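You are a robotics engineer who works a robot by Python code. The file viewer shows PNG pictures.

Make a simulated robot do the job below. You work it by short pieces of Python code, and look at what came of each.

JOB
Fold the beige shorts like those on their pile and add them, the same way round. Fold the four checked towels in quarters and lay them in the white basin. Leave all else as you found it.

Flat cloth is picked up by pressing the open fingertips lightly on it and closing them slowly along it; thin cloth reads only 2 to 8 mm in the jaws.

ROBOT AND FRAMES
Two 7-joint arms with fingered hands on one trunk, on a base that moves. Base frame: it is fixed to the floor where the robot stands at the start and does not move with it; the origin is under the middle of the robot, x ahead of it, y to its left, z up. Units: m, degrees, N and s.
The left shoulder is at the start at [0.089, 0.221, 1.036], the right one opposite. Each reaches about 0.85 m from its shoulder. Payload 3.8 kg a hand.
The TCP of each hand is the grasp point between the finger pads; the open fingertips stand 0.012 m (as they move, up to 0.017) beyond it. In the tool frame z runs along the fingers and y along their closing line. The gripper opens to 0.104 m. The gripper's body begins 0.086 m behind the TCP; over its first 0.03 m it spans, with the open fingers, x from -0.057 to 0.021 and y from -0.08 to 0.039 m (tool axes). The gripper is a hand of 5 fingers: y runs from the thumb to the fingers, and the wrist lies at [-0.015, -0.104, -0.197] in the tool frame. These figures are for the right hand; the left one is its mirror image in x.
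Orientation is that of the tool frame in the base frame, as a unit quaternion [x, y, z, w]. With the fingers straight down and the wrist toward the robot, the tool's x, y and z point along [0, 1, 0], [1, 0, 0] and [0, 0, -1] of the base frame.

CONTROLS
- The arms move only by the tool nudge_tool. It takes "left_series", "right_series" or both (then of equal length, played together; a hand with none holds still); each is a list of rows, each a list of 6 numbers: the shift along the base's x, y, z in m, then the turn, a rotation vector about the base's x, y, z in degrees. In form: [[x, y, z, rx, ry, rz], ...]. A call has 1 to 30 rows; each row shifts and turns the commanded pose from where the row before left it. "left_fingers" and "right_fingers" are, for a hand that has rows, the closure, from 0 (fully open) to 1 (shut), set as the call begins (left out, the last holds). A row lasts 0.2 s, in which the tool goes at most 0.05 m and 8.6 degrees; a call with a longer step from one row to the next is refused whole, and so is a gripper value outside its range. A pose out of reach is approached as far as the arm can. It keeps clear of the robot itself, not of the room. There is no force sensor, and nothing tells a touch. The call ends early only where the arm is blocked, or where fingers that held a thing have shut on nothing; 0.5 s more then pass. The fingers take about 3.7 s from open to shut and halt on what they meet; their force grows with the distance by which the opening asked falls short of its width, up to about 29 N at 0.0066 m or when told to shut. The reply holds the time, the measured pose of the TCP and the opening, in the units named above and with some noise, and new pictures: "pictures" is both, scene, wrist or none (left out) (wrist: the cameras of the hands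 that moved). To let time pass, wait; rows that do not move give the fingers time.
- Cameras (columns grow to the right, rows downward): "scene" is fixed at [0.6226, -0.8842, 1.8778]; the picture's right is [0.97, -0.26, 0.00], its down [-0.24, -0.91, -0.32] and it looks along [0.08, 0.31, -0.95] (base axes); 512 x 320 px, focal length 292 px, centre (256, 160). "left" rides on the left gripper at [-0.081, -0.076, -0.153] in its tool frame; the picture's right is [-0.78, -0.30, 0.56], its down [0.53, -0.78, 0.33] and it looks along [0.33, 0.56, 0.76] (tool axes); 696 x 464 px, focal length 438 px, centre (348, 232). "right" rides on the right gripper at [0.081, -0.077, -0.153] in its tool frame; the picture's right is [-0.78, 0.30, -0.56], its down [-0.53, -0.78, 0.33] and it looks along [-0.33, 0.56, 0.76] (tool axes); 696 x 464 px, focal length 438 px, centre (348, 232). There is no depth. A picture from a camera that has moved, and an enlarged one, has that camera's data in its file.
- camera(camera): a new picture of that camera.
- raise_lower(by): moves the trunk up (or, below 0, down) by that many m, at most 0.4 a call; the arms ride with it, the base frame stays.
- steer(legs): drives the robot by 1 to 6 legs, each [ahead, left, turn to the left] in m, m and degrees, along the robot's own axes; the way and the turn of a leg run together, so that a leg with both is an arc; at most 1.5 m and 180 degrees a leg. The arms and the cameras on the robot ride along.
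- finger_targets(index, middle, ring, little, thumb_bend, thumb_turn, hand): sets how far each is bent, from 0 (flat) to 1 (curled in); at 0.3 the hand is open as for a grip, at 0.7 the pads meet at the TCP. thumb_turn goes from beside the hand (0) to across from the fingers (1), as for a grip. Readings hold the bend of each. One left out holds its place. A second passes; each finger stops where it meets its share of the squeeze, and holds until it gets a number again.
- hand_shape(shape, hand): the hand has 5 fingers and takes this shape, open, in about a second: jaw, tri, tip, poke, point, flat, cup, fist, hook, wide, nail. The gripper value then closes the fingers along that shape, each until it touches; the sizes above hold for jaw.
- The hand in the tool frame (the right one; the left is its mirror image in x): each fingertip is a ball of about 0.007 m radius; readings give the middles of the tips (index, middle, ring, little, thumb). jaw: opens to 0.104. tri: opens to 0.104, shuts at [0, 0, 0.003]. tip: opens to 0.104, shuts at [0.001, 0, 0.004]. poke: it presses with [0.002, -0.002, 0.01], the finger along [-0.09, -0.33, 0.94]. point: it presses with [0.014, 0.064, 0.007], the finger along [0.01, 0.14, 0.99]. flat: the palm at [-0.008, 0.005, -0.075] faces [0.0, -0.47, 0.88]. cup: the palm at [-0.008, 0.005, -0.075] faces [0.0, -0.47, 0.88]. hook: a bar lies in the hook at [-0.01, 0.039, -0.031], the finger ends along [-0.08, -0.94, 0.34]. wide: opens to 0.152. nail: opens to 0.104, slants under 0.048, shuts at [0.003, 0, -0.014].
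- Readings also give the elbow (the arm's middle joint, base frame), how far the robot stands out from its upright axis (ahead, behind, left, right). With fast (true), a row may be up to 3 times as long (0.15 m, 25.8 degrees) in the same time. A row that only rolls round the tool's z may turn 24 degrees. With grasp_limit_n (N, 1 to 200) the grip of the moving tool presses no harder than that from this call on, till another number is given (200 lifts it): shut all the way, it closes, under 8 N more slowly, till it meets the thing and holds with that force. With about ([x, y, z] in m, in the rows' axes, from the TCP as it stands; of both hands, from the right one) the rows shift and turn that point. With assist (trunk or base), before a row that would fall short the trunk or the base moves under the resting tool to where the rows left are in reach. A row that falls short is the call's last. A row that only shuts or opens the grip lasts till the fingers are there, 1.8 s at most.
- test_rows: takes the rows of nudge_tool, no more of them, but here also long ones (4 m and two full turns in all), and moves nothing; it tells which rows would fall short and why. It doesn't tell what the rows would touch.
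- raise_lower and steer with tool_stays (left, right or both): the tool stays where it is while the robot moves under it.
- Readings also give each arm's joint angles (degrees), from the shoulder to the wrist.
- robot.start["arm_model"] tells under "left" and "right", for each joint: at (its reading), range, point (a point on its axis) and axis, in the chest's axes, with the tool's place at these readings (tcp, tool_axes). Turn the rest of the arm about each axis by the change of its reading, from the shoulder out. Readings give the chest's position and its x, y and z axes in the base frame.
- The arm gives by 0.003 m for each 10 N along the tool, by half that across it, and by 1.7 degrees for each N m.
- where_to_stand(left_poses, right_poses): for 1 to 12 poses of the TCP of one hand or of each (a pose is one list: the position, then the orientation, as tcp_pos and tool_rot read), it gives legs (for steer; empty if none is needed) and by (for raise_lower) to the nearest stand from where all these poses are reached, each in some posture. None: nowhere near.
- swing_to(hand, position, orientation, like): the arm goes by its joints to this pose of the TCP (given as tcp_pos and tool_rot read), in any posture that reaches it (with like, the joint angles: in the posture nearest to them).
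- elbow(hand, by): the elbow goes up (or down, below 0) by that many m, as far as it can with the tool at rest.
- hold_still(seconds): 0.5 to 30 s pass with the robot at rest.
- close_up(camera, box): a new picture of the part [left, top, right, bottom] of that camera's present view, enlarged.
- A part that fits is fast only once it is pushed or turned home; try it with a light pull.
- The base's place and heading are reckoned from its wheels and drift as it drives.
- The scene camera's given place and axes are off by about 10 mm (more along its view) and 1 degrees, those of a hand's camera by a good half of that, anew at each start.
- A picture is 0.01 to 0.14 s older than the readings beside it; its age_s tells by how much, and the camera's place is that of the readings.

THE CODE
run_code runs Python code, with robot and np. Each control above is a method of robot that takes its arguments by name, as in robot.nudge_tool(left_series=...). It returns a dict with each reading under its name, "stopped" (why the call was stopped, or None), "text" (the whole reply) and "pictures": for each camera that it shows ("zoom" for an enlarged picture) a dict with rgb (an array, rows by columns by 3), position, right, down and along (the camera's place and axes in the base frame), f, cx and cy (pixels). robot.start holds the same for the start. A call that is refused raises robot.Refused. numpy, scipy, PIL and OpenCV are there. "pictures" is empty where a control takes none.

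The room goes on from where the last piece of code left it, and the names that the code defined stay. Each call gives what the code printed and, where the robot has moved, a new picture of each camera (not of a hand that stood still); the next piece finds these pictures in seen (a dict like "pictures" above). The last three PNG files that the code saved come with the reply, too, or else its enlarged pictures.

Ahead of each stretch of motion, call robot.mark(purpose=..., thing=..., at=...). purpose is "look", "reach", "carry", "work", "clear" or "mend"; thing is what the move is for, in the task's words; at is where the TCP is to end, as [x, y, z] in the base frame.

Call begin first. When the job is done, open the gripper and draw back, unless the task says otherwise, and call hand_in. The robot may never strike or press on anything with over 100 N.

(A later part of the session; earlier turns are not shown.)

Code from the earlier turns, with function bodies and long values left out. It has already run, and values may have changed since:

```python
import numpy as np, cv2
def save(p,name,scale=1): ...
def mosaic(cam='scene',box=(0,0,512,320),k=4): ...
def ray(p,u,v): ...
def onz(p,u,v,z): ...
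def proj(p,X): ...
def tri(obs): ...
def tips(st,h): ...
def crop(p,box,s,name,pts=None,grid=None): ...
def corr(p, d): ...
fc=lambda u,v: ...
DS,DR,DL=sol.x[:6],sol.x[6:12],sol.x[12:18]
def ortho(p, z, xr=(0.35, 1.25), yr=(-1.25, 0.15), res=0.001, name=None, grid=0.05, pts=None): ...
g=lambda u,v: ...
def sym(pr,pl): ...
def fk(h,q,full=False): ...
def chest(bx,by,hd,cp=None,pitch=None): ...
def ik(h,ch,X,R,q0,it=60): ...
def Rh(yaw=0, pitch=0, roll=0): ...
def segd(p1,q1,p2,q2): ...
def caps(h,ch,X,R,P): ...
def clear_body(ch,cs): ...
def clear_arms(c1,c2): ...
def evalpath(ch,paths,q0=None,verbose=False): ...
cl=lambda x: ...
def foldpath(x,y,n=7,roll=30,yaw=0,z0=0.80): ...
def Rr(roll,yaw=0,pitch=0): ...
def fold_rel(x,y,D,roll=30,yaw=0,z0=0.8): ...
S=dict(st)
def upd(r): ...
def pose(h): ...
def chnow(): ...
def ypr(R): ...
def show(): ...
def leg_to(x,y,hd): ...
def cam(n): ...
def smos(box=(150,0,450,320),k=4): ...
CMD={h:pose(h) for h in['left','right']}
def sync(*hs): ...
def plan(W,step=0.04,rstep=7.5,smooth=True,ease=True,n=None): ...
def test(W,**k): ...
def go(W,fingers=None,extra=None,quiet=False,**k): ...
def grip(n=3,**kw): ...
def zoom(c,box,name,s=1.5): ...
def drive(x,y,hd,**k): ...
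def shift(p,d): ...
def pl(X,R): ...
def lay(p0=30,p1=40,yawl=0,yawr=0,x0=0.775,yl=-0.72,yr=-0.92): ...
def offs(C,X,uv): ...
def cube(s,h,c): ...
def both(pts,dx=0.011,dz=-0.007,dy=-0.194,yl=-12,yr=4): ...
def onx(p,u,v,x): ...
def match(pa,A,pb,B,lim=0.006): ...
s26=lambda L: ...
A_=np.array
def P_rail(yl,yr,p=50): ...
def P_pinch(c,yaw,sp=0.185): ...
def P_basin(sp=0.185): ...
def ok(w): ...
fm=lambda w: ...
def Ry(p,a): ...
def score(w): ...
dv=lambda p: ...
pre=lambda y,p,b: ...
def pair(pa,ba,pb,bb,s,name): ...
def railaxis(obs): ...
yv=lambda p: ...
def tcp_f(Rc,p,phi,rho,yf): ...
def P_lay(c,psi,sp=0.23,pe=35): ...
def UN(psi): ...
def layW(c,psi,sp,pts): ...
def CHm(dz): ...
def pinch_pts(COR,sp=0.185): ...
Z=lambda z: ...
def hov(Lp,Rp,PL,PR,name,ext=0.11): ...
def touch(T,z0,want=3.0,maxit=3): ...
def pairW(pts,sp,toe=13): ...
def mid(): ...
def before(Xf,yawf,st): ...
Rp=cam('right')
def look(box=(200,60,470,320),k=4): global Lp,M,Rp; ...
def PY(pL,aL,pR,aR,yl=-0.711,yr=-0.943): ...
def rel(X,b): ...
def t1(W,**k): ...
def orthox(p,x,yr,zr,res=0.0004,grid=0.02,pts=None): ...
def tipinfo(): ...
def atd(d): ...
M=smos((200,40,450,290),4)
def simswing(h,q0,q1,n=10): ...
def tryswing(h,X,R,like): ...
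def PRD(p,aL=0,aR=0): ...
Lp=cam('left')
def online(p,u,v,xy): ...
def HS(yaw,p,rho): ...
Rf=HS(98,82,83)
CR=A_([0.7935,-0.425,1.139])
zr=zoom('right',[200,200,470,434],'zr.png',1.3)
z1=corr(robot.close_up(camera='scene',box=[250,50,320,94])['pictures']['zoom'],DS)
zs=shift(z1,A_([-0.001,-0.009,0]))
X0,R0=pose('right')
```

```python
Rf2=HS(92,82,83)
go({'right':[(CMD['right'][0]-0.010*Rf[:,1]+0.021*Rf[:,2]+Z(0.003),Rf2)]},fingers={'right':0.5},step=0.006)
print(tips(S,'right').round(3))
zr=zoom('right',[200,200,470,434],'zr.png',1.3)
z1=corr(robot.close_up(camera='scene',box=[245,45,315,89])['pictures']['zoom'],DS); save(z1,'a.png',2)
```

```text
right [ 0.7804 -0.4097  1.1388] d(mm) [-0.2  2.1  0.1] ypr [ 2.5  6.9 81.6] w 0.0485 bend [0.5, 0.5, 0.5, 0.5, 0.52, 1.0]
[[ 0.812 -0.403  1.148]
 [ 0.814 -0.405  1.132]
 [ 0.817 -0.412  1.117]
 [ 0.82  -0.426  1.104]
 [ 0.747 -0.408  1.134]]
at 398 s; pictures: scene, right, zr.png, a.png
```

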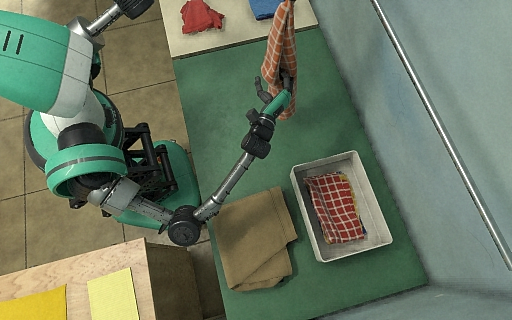

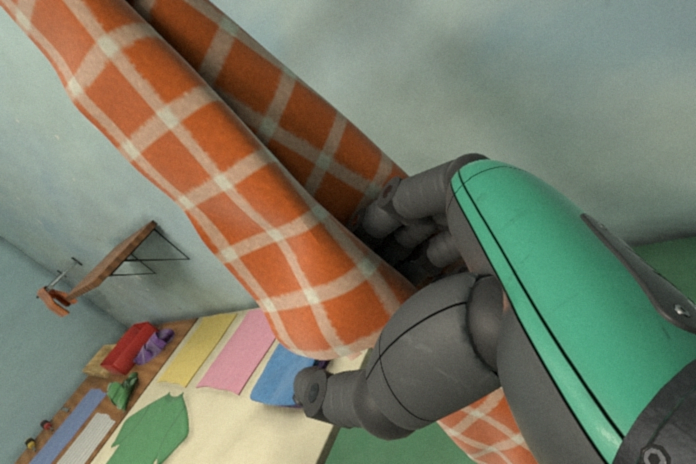

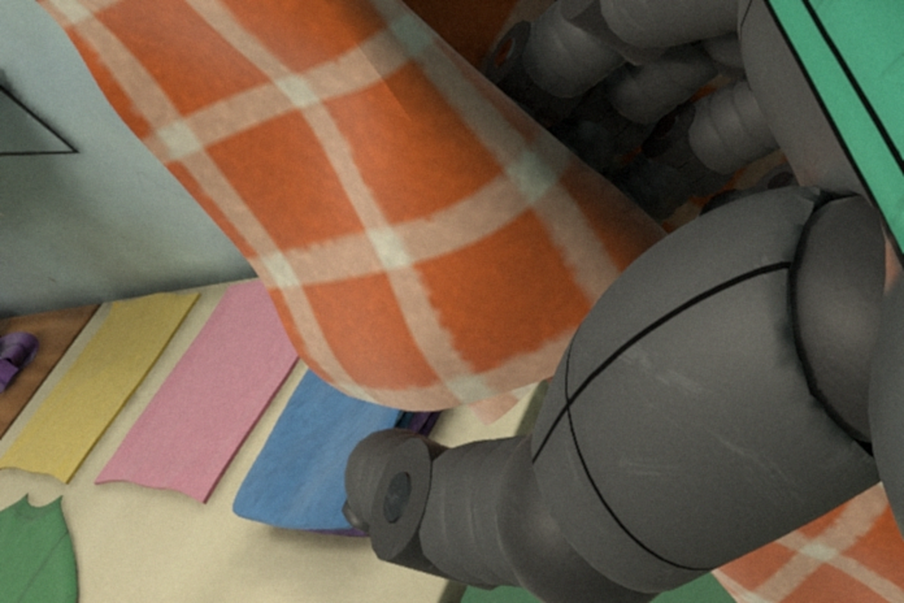

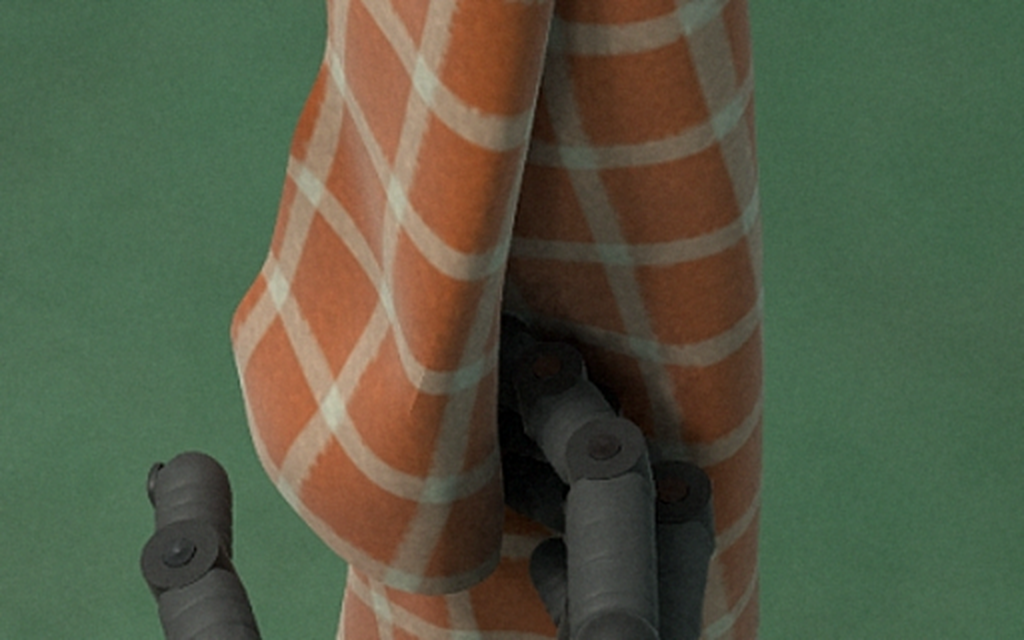

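```python
zs=shift(z1,A_([-0.001,-0.009,0])); X0,R0=pose('right')
for n,a,b in[('s2c1',(533,178),(440,490)),('s1c1',(388,247),(334,410)),('s1c0',(470,385),(290,482)),('s0c1',(280,270),(277,295)),('s1c2',(298,92),(384,290))]:
    X,e=tri([(zr,a[0]/1.3,a[1]/1.3),(zs,b[0]/2,b[1]/2)]); print(n,X.round(3),e,'tool',(R0.T@(X-X0)).round(3))
```

```text
s2c1 [ 0.79  -0.432  1.153] [0.0024 0.0024] tool [ 0.009  0.01  -0.024]
s1c1 [ 0.774 -0.412  1.159] [0.0026 0.0026] tool [ 0.02  -0.004 -0.005]
s1c0 [ 0.767 -0.407  1.13 ] [0.0029 0.0029] tool [-0.007 -0.014  0.004]
s0c1 [ 0.77  -0.385  1.161] [0.003 0.003] tool [ 0.026 -0.007  0.022]
s1c2 [ 0.785 -0.407  1.184] [0.0036 0.0036] tool [ 0.044  0.01  -0.004]
at 398 s; pictures: none, as the robot has not moved
```

```python
go({'right':[(CMD['right'][0]+A_([0.003,0.001,0.011]),Rf2)]},step=0.008,quiet=True)
robot.mark(purpose='work',thing='orange checked towel: pinch next to the second corner and spread it',at=[0.79,-0.50,1.19])
grip(n=2,right=1)
go({'right':[(CMD['right'][0]+A_([-0.005,-0.075,0.025]),HS(82,80,76))]},step=0.02)
look((220,0,370,170),6); save(Rp,'r.png',1.3)
```

```text
right [ 0.7836 -0.4085  1.1505] d(mm) [-0.   2.3  0.8] w 0.0 bend [0.68, 0.71, 0.71, 0.72, 0.7, 1.0] t 402.0
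right [ 0.7785 -0.4837  1.1751] d(mm) [-0.1  2.1  0.4] ypr [-5.8 13.7 79.4] w 0.0 bend [0.67, 0.71, 0.71, 0.72, 0.7, 1.0]
at 409 s; pictures: scene, right, m.png, r.png
```

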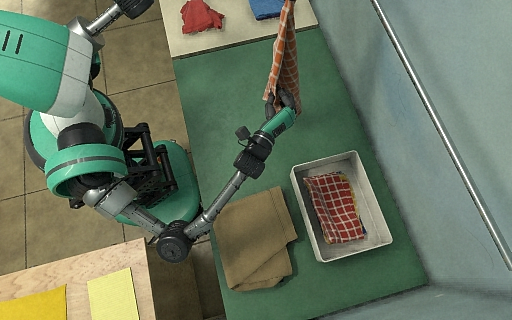

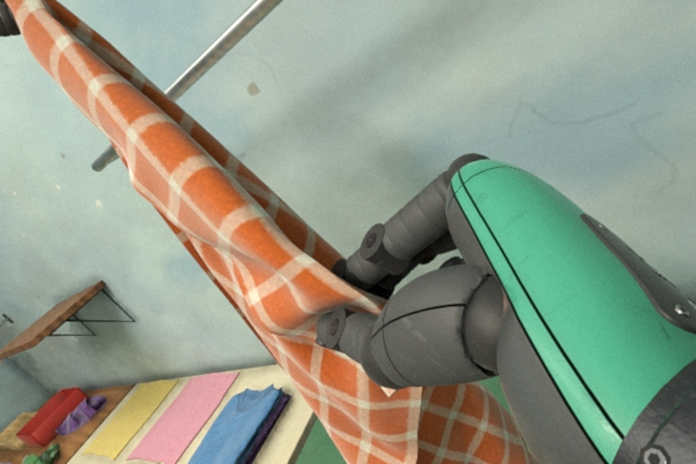

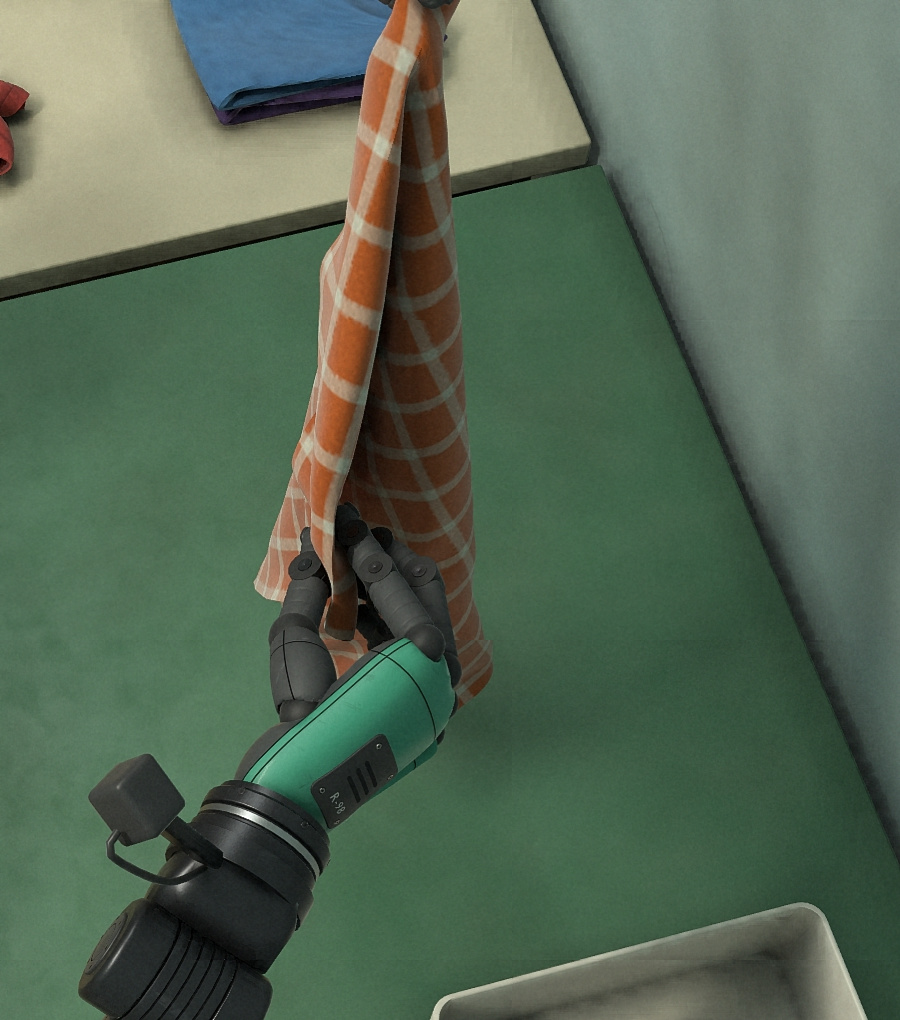

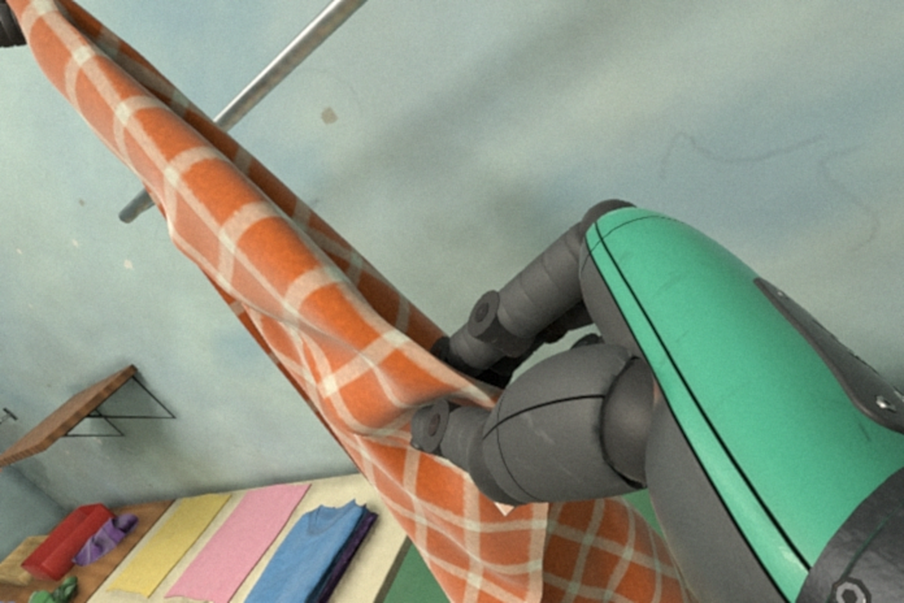

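```python
CO=A_([0.78,-0.37,0]); uO,nO=UN(17); spO=0.236
def oW(pts):
    W={'left':[],'right':[]}
    for aL,zL,aR,zR,p in pts:
        W['left'].append((CO+aL*uO+spO/2*nO+Z(zL+0.007),Rh(17,p))); W['right'].append((CO+aR*uO-spO/2*nO+Z(zR),Rh(17,p)))
    return W
W0={'left':[(A_([0.83,-0.31,1.345]),Rh(-10,50))],'right':[(A_([0.84,-0.485,1.205]),HS(48,66,38))]}
W1=oW([(0.14,1.30,0.14,1.245,48)])
Wa={h:W0[h]+W1[h] for h in W0}
OP=[(0.225,1.26,0.225,1.205,52),(0.228,1.215,0.228,1.16,50),(0.195,1.195,0.195,1.14,46),(0.135,1.165,0.135,1.11,42),(0.045,1.08,0.045,1.025,38),(-0.055,0.98,-0.055,0.925,35),(-0.14,0.89,-0.115,0.862,32),(-0.19,0.84,-0.145,0.83,28),(-0.21,0.814,-0.157,0.812,24)]
W2=oW(OP); Wt={h:Wa[h]+W2[h] for h in Wa}
r=test(Wa); r=test(Wt)
rows,poses=plan(Wa); print([round(float(np.linalg.norm(a[0]-b[0])),3) for a,b in zip(poses['left'],poses['right'])])
```

```text
rows 12 | every row is in reach
{'err': 0.0, 'body': 0.176, 'arms': 0.053, 'elb': 54.072, 'zmin': 0.997, 'lim': 30.732}
rows 31 | every row is in reach
{'err': 0.0, 'body': -0.01, 'arms': 0.041, 'elb': 21.895, 'zmin': 0.815, 'lim': 5.538}
[0.234, 0.229, 0.225, 0.222, 0.221, 0.223, 0.226, 0.229, 0.232, 0.235, 0.241, 0.244]
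at 409 s; pictures: scene
```

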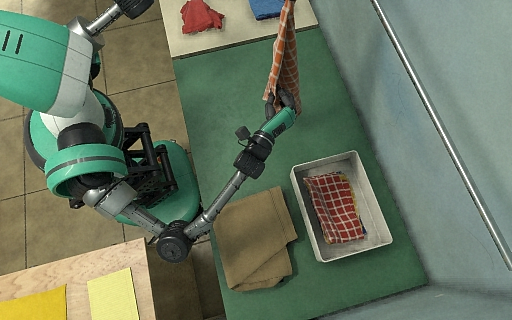

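```python
go(Wa,step=0.035,rstep=7); show()
look((220,0,400,170),5)
```

```text
left [ 0.8787 -0.2164  1.3074] d(mm) [-0.7 -0.2  0.4] ypr [16.8 48.   0.3] w 0.0 bend [0.67, 0.7, 0.72, 0.72, 0.7, 1.0]
right [ 0.9479 -0.4391  1.2457] d(mm) [-0.5  2.8  0.7] ypr [17.5 48.4 -0.5] w 0.0 bend [0.67, 0.7, 0.71, 0.72, 0.7, 1.0]
t 411.8 base [0.1412, -0.3527, 5.3] chest [0.1631, -0.3517, 1.1149] trunk [-0.189, 0.267]
  left [ 0.8787 -0.2164  1.3074] ypr [16.8 48.   0.3] w 0.0 q [120.1, 11.9, -73.8, 60.5, 24.3, -70.0, 59.3] elb [0.449, -0.069, 1.2121]
  right [ 0.9479 -0.4391  1.2457] ypr [17.5 48.4 -0.5] w 0.0 q [99.2, 26.7, -48.8, 63.9, 40.9, -43.1, 21.6] elb [0.504, -0.6531, 1.12]
at 417 s; pictures: scene, right, left, m.png
```

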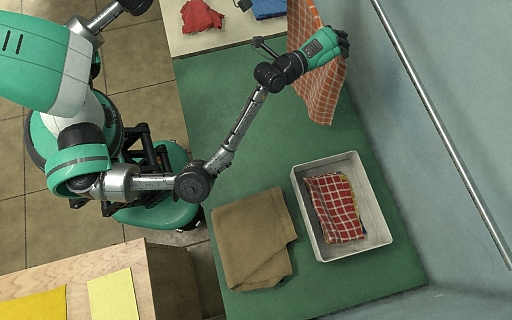

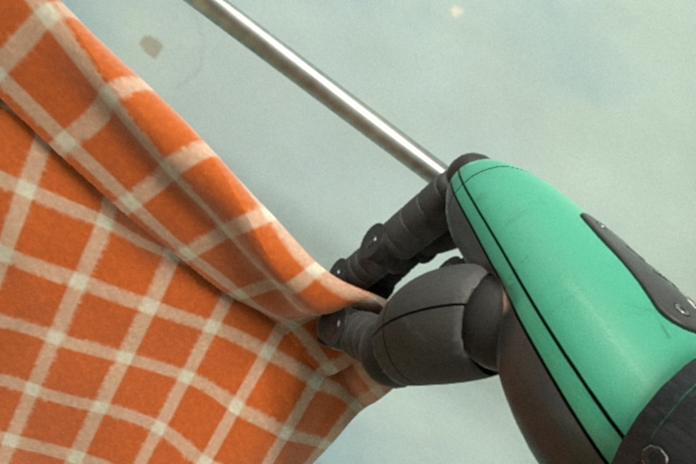

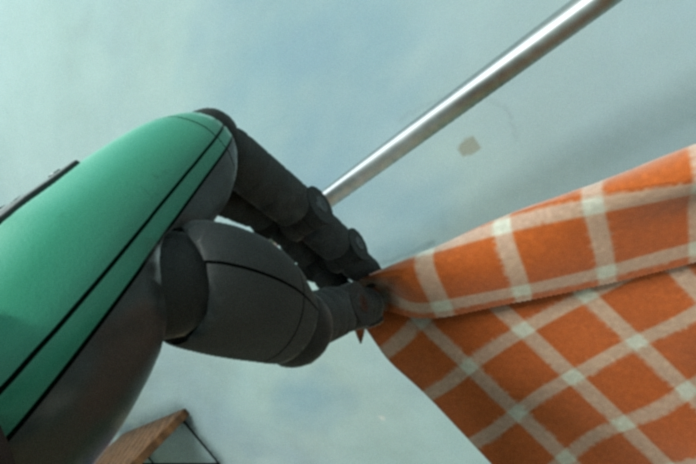

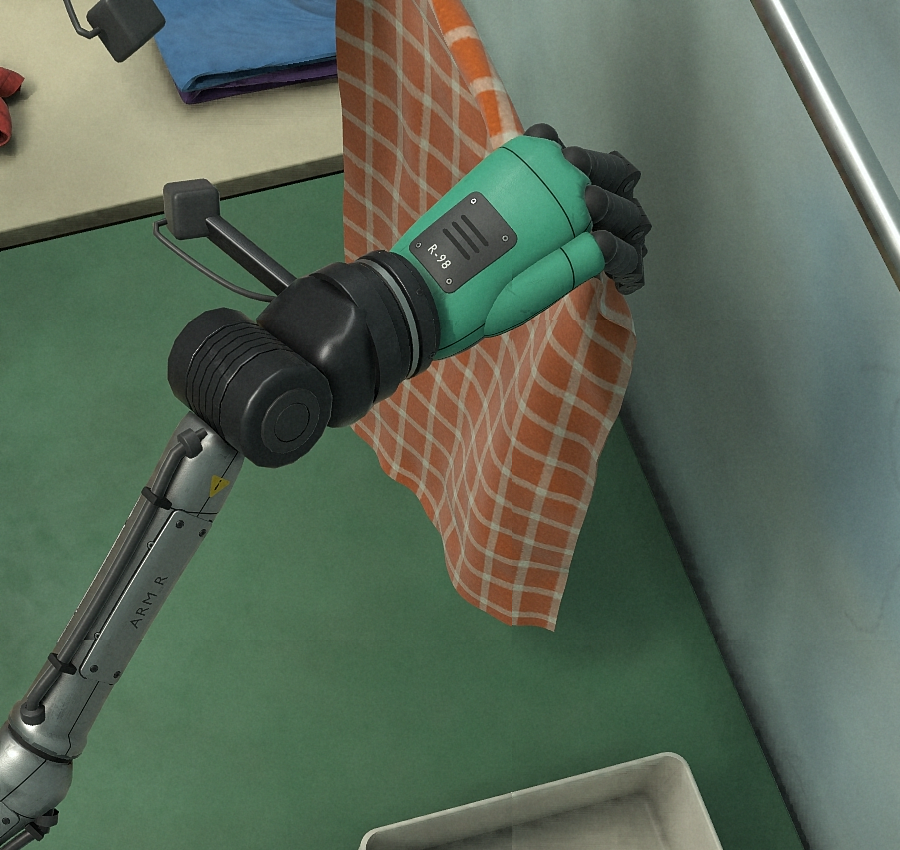

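```python
Ms=shift(M,A_([-0.002,-0.008,0]))
for uv in[(553,630),(460,595),(415,495),(355,428)]:
    o,d=ray(Ms,*uv); out=[]
    for a in(0.13,0.15,0.17):
        t=(a-(o-CO)@uO)/(d@uO); X=o+t*d; out.append((round(float((X-CO)@nO),3),round(float(X[2]),3)))
    print(uv,out, onz(Ms,*uv,0.87).round(3))
rows,poses=plan(W2); w=evalpath(chnow(),{'right':poses['right'][1::2]},{h:S[h+'_joint angles'] for h in CMD},verbose=True)
```

```text
(553, 630) [(-0.211, 0.958), (-0.2, 0.916), (-0.189, 0.874)] [ 0.999 -0.499  0.87 ]
(460, 595) [(-0.127, 0.869), (-0.112, 0.823), (-0.097, 0.777)] [ 0.941 -0.454  0.87 ]
(415, 495) [(-0.056, 0.912), (-0.038, 0.868), (-0.02, 0.824)] [ 0.934 -0.363  0.87 ]
(355, 428) [(0.022, 0.898), (0.044, 0.854), (0.066, 0.809)] [ 0.906 -0.294  0.87 ]
0 right [ 1.014 -0.422  1.226] [105.  12. -50.  32.  50. -27.   5.] 0.0 elbow [ 0.51 -0.58  1.15] body 0.214
1 right [ 1.033 -0.416  1.162] [101.   9. -50.  26.  54. -20.  -0.] 0.0001 elbow [ 0.52 -0.56  1.13] body 0.21
2 right [ 0.97  -0.435  1.124] [ 90.  27. -52.  64.  37. -37.  25.] 0.0 elbow [ 0.5  -0.66  1.07] body 0.261
3 right [ 0.91  -0.454  1.081] [ 80.  39. -50.  85.  34. -44.  34.] 0.0 elbow [ 0.47 -0.71  1.04] body 0.283
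4 right [ 0.857 -0.47   1.025] [ 70.  48. -49. 100.  30. -45.  41.] 0.0 elbow [ 0.43 -0.75  1.02] body 0.289
5 right [ 0.802 -0.487  0.968] [ 58.  58. -47. 113.  23. -44.  51.] 0.0 elbow [ 0.39 -0.79  1.  ] body 0.278
6 right [ 0.754 -0.501  0.917] [ 46.  66. -45. 121.  14. -41.  60.] 0.0 elbow [ 0.35 -0.81  1.01] body 0.263
7 right [ 0.718 -0.512  0.877] [ 37.  71. -44. 126.   6. -39.  68.] 0.0 elbow [ 0.32 -0.83  1.01] body 0.25
8 right [ 0.686 -0.522  0.842] [ 30.  75. -44. 129.   1. -39.  74.] 0.0 elbow [ 0.3  -0.84  1.02] body 0.239
9 right [ 0.664 -0.529  0.812] [ 29.  76. -46. 129.   4. -40.  72.] 0.0 elbow [ 0.3  -0.84  1.03] body 0.232
at 417 s; pictures: none, as the robot has not moved
```

```python
robot.mark(purpose='work',thing='orange checked towel: lay it flat',at=[0.60,-0.42,0.813])
go(oW(OP[:6]),step=0.032); show()
look((170,20,400,220),4)
```

```text
left [ 0.6919 -0.273   0.9875] d(mm) [-1.   0.2  0.5] ypr [17.2 35.2 -0.3] w 0.0 bend [0.67, 0.7, 0.72, 0.72, 0.7, 1.0]
right [ 0.7621 -0.4962  0.9254] d(mm) [0.2 2.7 0.4] ypr [17.2 35.7 -0.4] w 0.0 bend [0.67, 0.7, 0.71, 0.72, 0.7, 1.0]
t 420.8 base [0.1413, -0.3527, 5.3] chest [0.1634, -0.3518, 1.1139] trunk [-0.189, 0.267]
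  left [ 0.6919 -0.273   0.9875] ypr [17.2 35.2 -0.3] w 0.0 q [94.6, 27.7, -87.6, 118.7, 12.7, -102.4, 91.9] elb [0.4398, 0.0069, 1.0792]
  right [ 0.7621 -0.4962  0.9254] ypr [17.2 35.7 -0.4] w 0.0 q [45.7, 63.1, -42.9, 120.5, 14.2, -42.2, 57.5] elb [0.3509, -0.8081, 0.996]
at 421 s; pictures: scene, right, left, m.png
```

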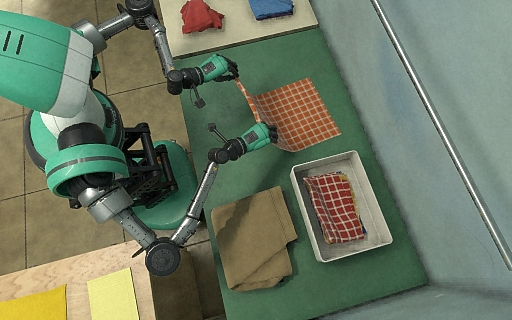

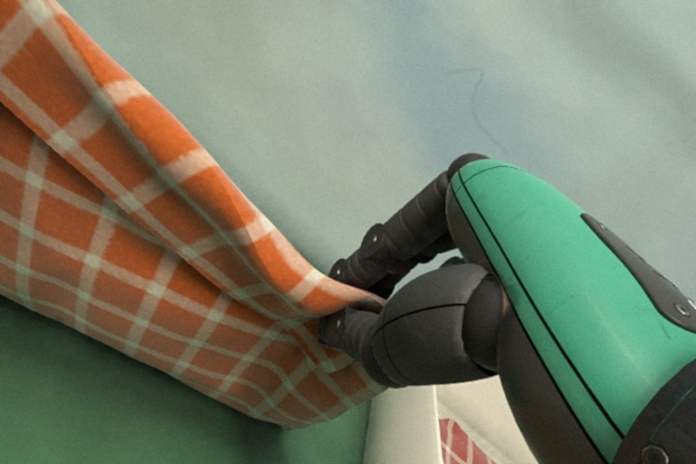

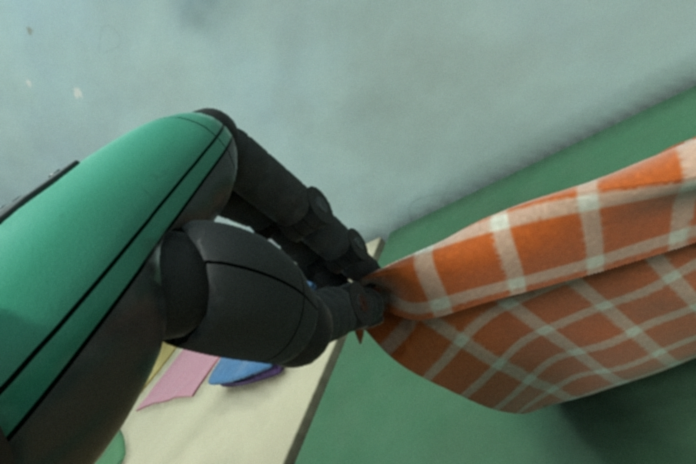

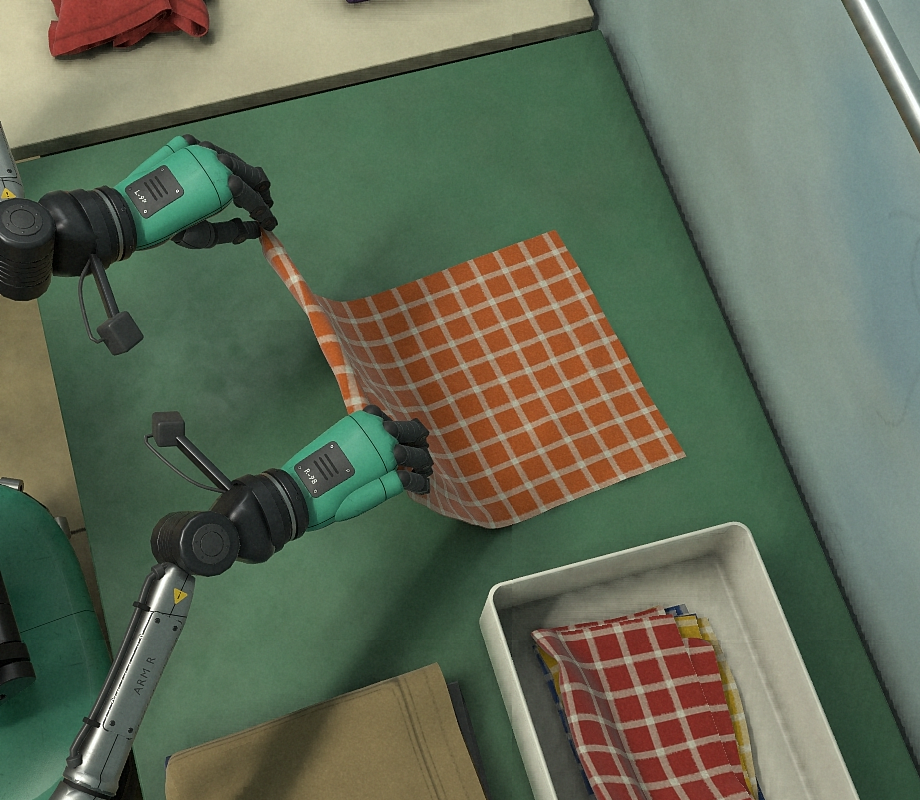

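```python
Ms=shift(M,A_([-0.002,-0.008,0]))
ortho(Ms,0.783,(0.45,1.12),(-0.65,-0.12),0.0007,grid=0.05,name='o.png',pts=[w[0] for h in W2 for w in W2[h][5:]])
FL,FR,NL,NR=[onz(Ms,*uv,0.783) for uv in[(555,231),(686,457),(375,296),(520,521)]]
print(FL,FR,NL,NR,[np.degrees(np.arctan2(*(a-b)[[1,0]])) for a,b in((FL,NL),(FR,NR))])
```

```text
[ 1.01636851 -0.22399161  0.783     ] [ 1.06313736 -0.51119648  0.783     ] [ 0.80720178 -0.25242321  0.783     ] [ 0.88085048 -0.53511434  0.783     ] [np.float64(7.740655030169887), np.float64(7.475074010853868)]
at 421 s; pictures: o.png
```

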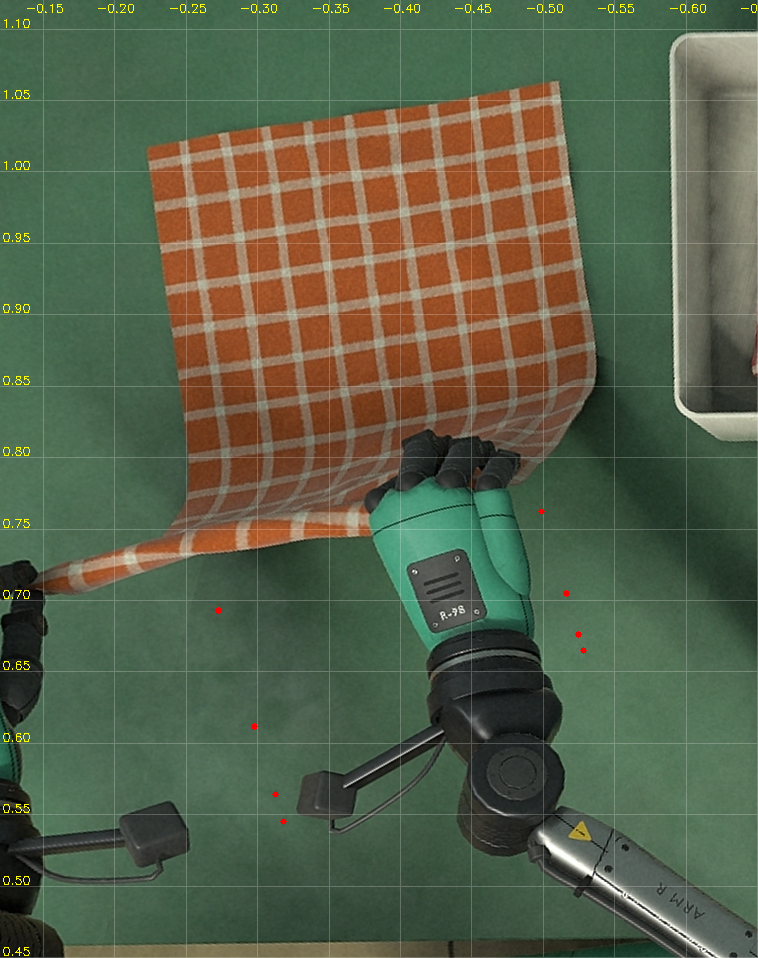

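```python
W={'left':[(A_([0.625,-0.295,0.905]),Rh(14,31)),(A_([0.583,-0.308,0.848]),Rh(12,27)),(A_([0.562,-0.313,0.82]),Rh(12,22))],
   'right':[(A_([0.708,-0.519,0.866]),Rh(15,32)),(A_([0.673,-0.533,0.83]),Rh(13,28)),(A_([0.655,-0.538,0.813]),Rh(12,23))]}
r=test(W,step=0.028)
if 'every row' in r['text']:
    go(W,step=0.028); show(); look((150,20,380,220),4)
```

```text
rows 9 | every row is in reach
{'err': 0.0, 'body': 0.042, 'arms': 0.045, 'elb': 119.62, 'zmin': 0.824, 'lim': 7.748}
left [ 0.5611 -0.3131  0.8196] d(mm) [-0.9 -0.1 -0.4] ypr [12.2 21.9 -0.1] w 0.0 bend [0.67, 0.7, 0.72, 0.72, 0.7, 1.0]
right [ 0.6546 -0.5354  0.813 ] d(mm) [-0.4  2.6  0. ] ypr [12.1 23.6 -0.5] w 0.0 bend [0.67, 0.7, 0.71, 0.72, 0.7, 1.0]
t 423.4 base [0.1413, -0.3527, 5.3] chest [0.1635, -0.3519, 1.1144] trunk [-0.189, 0.267]
  left [ 0.5611 -0.3131  0.8196] ypr [12.2 21.9 -0.1] w 0.0 q [78.4, 24.7, -101.4, 127.8, 5.3, -107.5, 105.0] elb [0.425, -0.008, 0.997]
  right [ 0.6546 -0.5354  0.813 ] ypr [12.1 23.6 -0.5] w 0.0 q [24.2, 75.9, -41.9, 132.5, 1.6, -46.8, 75.0] elb [0.292, -0.841, 1.0251]
at 424 s; pictures: scene, right, left, m.png
```

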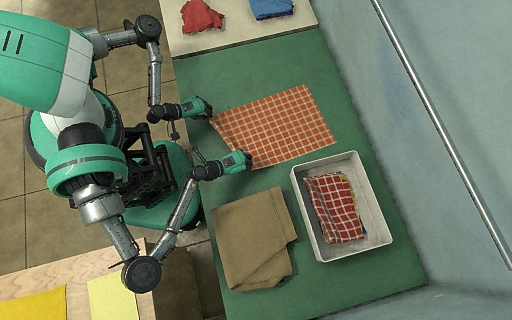

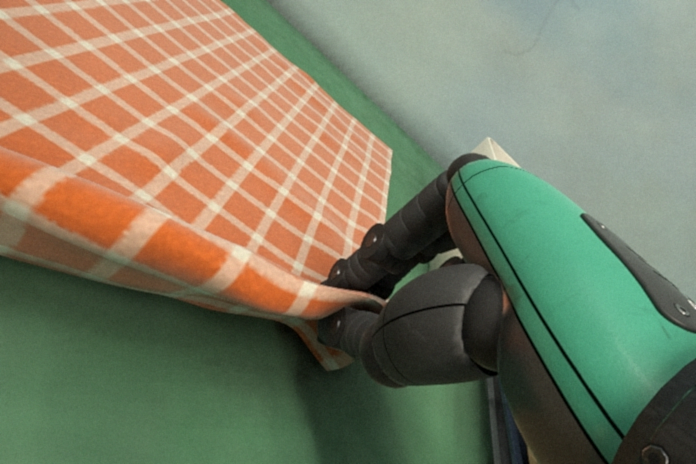

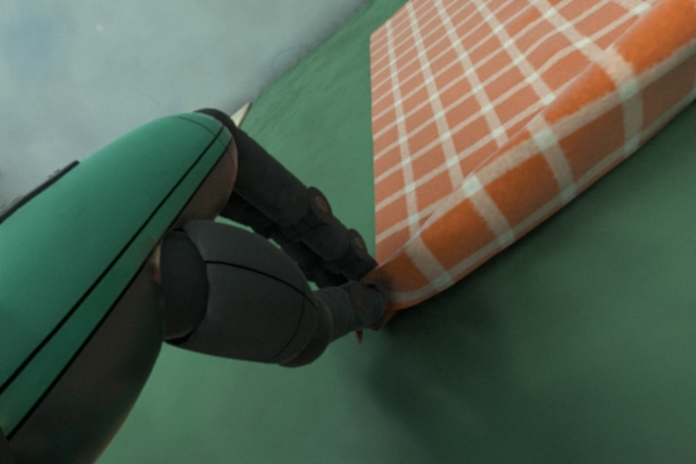

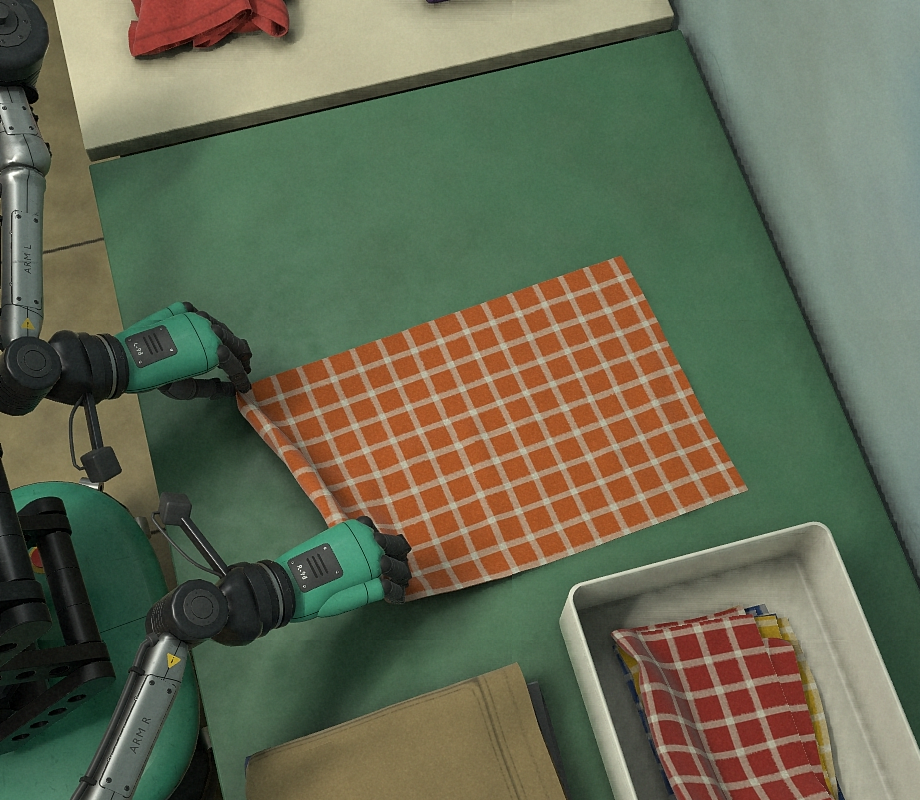

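```python
robot.mark(purpose='clear',thing='orange checked towel',at=[0.62,-0.42,0.89])
grip(n=2,left=0.56,right=0.56)
W={h:[(CMD[h][0]+A_([-0.018,-0.003,0.014]),Rh(11,17)),(CMD[h][0]+A_([-0.025,-0.004,0.045]),Rh(10,10)),(CMD[h][0]+A_([0.01 if h=='right' else 0.04,0.003,0.085]),Rh(9,5))] for h in CMD}
r=test(W,step=0.025)
go(W,step=0.025); look((150,20,380,220),4)
Ms=shift(M,A_([-0.002,-0.008,0]))
ortho(Ms,0.783,(0.45,1.12),(-0.65,-0.12),0.0007,grid=0.05,name='o.png')
```

```text
left [ 0.5612 -0.3129  0.82  ] d(mm) [-0.8  0.1  0. ] w 0.0466 bend [0.52, 0.52, 0.53, 0.53, 0.52, 1.0] t 424.9
right [ 0.6546 -0.5354  0.8134] d(mm) [-0.4  2.6  0.4] w 0.0454 bend [0.52, 0.53, 0.53, 0.52, 0.52, 1.0] t 424.9
rows 7 | every row is in reach
{'err': 0.0, 'body': 0.048, 'arms': 0.031, 'elb': 122.21, 'zmin': 0.937, 'lim': 2.79}
left [ 0.6005 -0.3102  0.9052] d(mm) [-1.5 -0.2  0.2] ypr [ 9.2  5.  -0.1] w 0.0468 bend [0.52, 0.52, 0.53, 0.53, 0.52, 1.0]
right [ 0.6646 -0.5327  0.8983] d(mm) [-0.4  2.3  0.3] ypr [ 9.2  5.3 -0.4] w 0.0454 bend [0.52, 0.53, 0.53, 0.52, 0.52, 1.0]
at 427 s; pictures: scene, right, left, m.png, o.png
```

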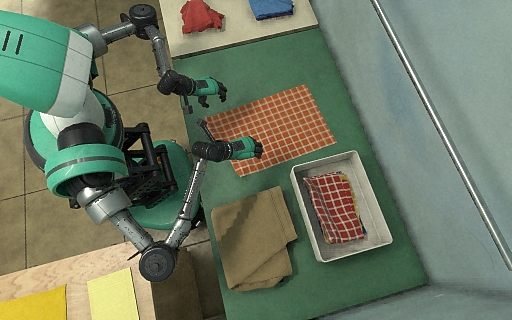

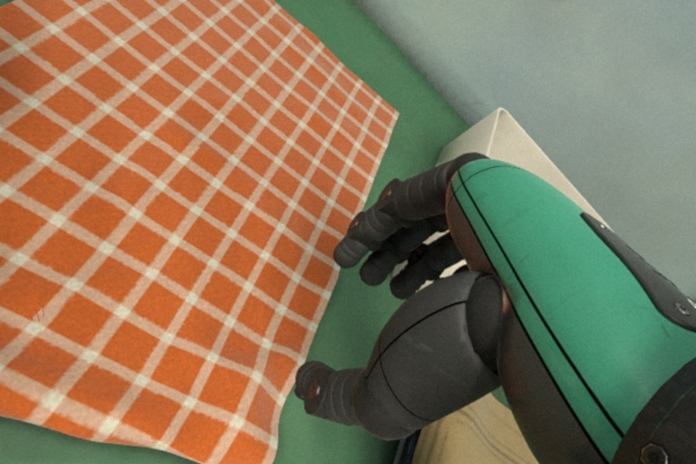

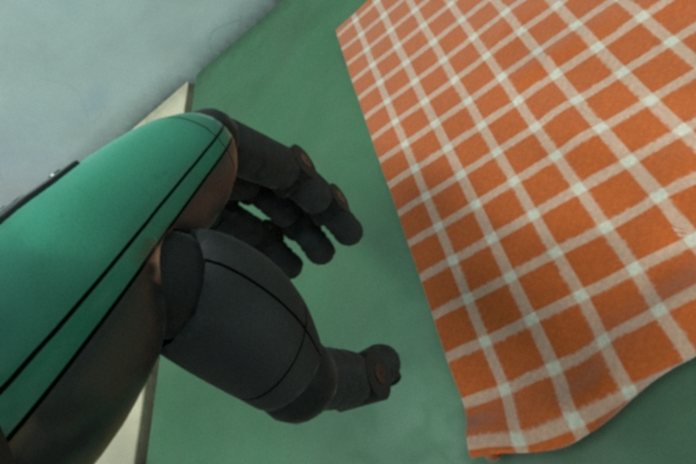

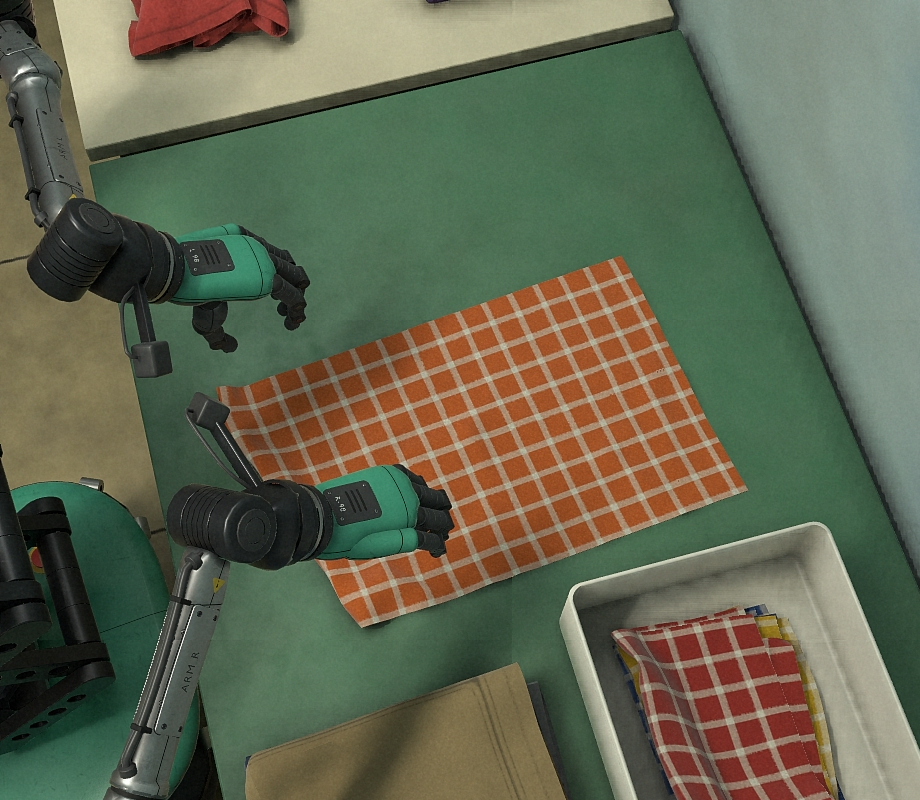

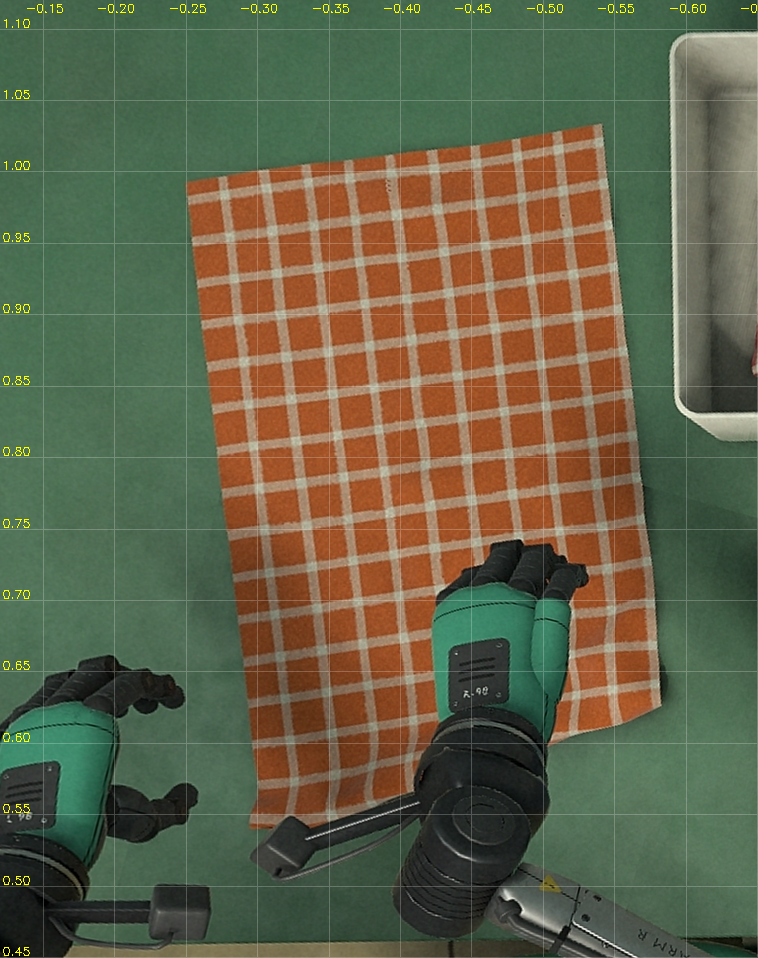

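```python
PL=A_([0.757,-0.303]); PR=A_([0.791,-0.542])
robot.mark(purpose='reach',thing='orange checked towel: middle of its long edges',at=[0.757,-0.303,0.797])
W={'left':[(A_([0.70,-0.305,0.89]),Rh(8,2)),(A_([*PL,0.85]),Rh(8,0))],'right':[(A_([0.745,-0.54,0.882]),Rh(8,2)),(A_([*PR,0.843]),Rh(8,0))]}
t=t1({h:W[h]+[(W[h][-1][0]-Z(0.06),None)] for h in W}); print(t[:100])
go(W,fingers={'left':0.52,'right':0.52},step=0.035); look((170,20,370,220),5); hov(Lp,Rp,PL,PR,'h.png'); show()
```

```text
every row is in reach
left fingertips at the last pose, as now bent (base frame): [[0.786, -0.305, 0
left [ 0.756  -0.3035  0.8509] d(mm) [-1.  -0.5  0.9] ypr [8.1 0.2 0.1] w 0.0497 bend [0.51, 0.51, 0.51, 0.51, 0.51, 1.0]
right [ 0.7912 -0.5397  0.8427] d(mm) [ 0.2  2.3 -0.3] ypr [ 8.3  0.5 -0.3] w 0.0492 bend [0.51, 0.51, 0.51, 0.51, 0.52, 1.0]
t 428.6 base [0.1412, -0.3527, 5.3] chest [0.1633, -0.3516, 1.1148] trunk [-0.189, 0.267]
  left [ 0.756  -0.3035  0.8509] ypr [8.1 0.2 0.1] w 0.0497 q [83.5, 17.4, -77.5, 83.0, 38.7, -79.7, 67.4] elb [0.4502, -0.042, 1.0291]
  right [ 0.7912 -0.5397  0.8427] ypr [ 8.3  0.5 -0.3] w 0.0492 q [59.3, 46.3, -44.6, 93.2, 43.9, -70.4, 30.9] elb [0.4181, -0.747, 0.9801]
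at 429 s; pictures: scene, right, left, m.png, h.png
```

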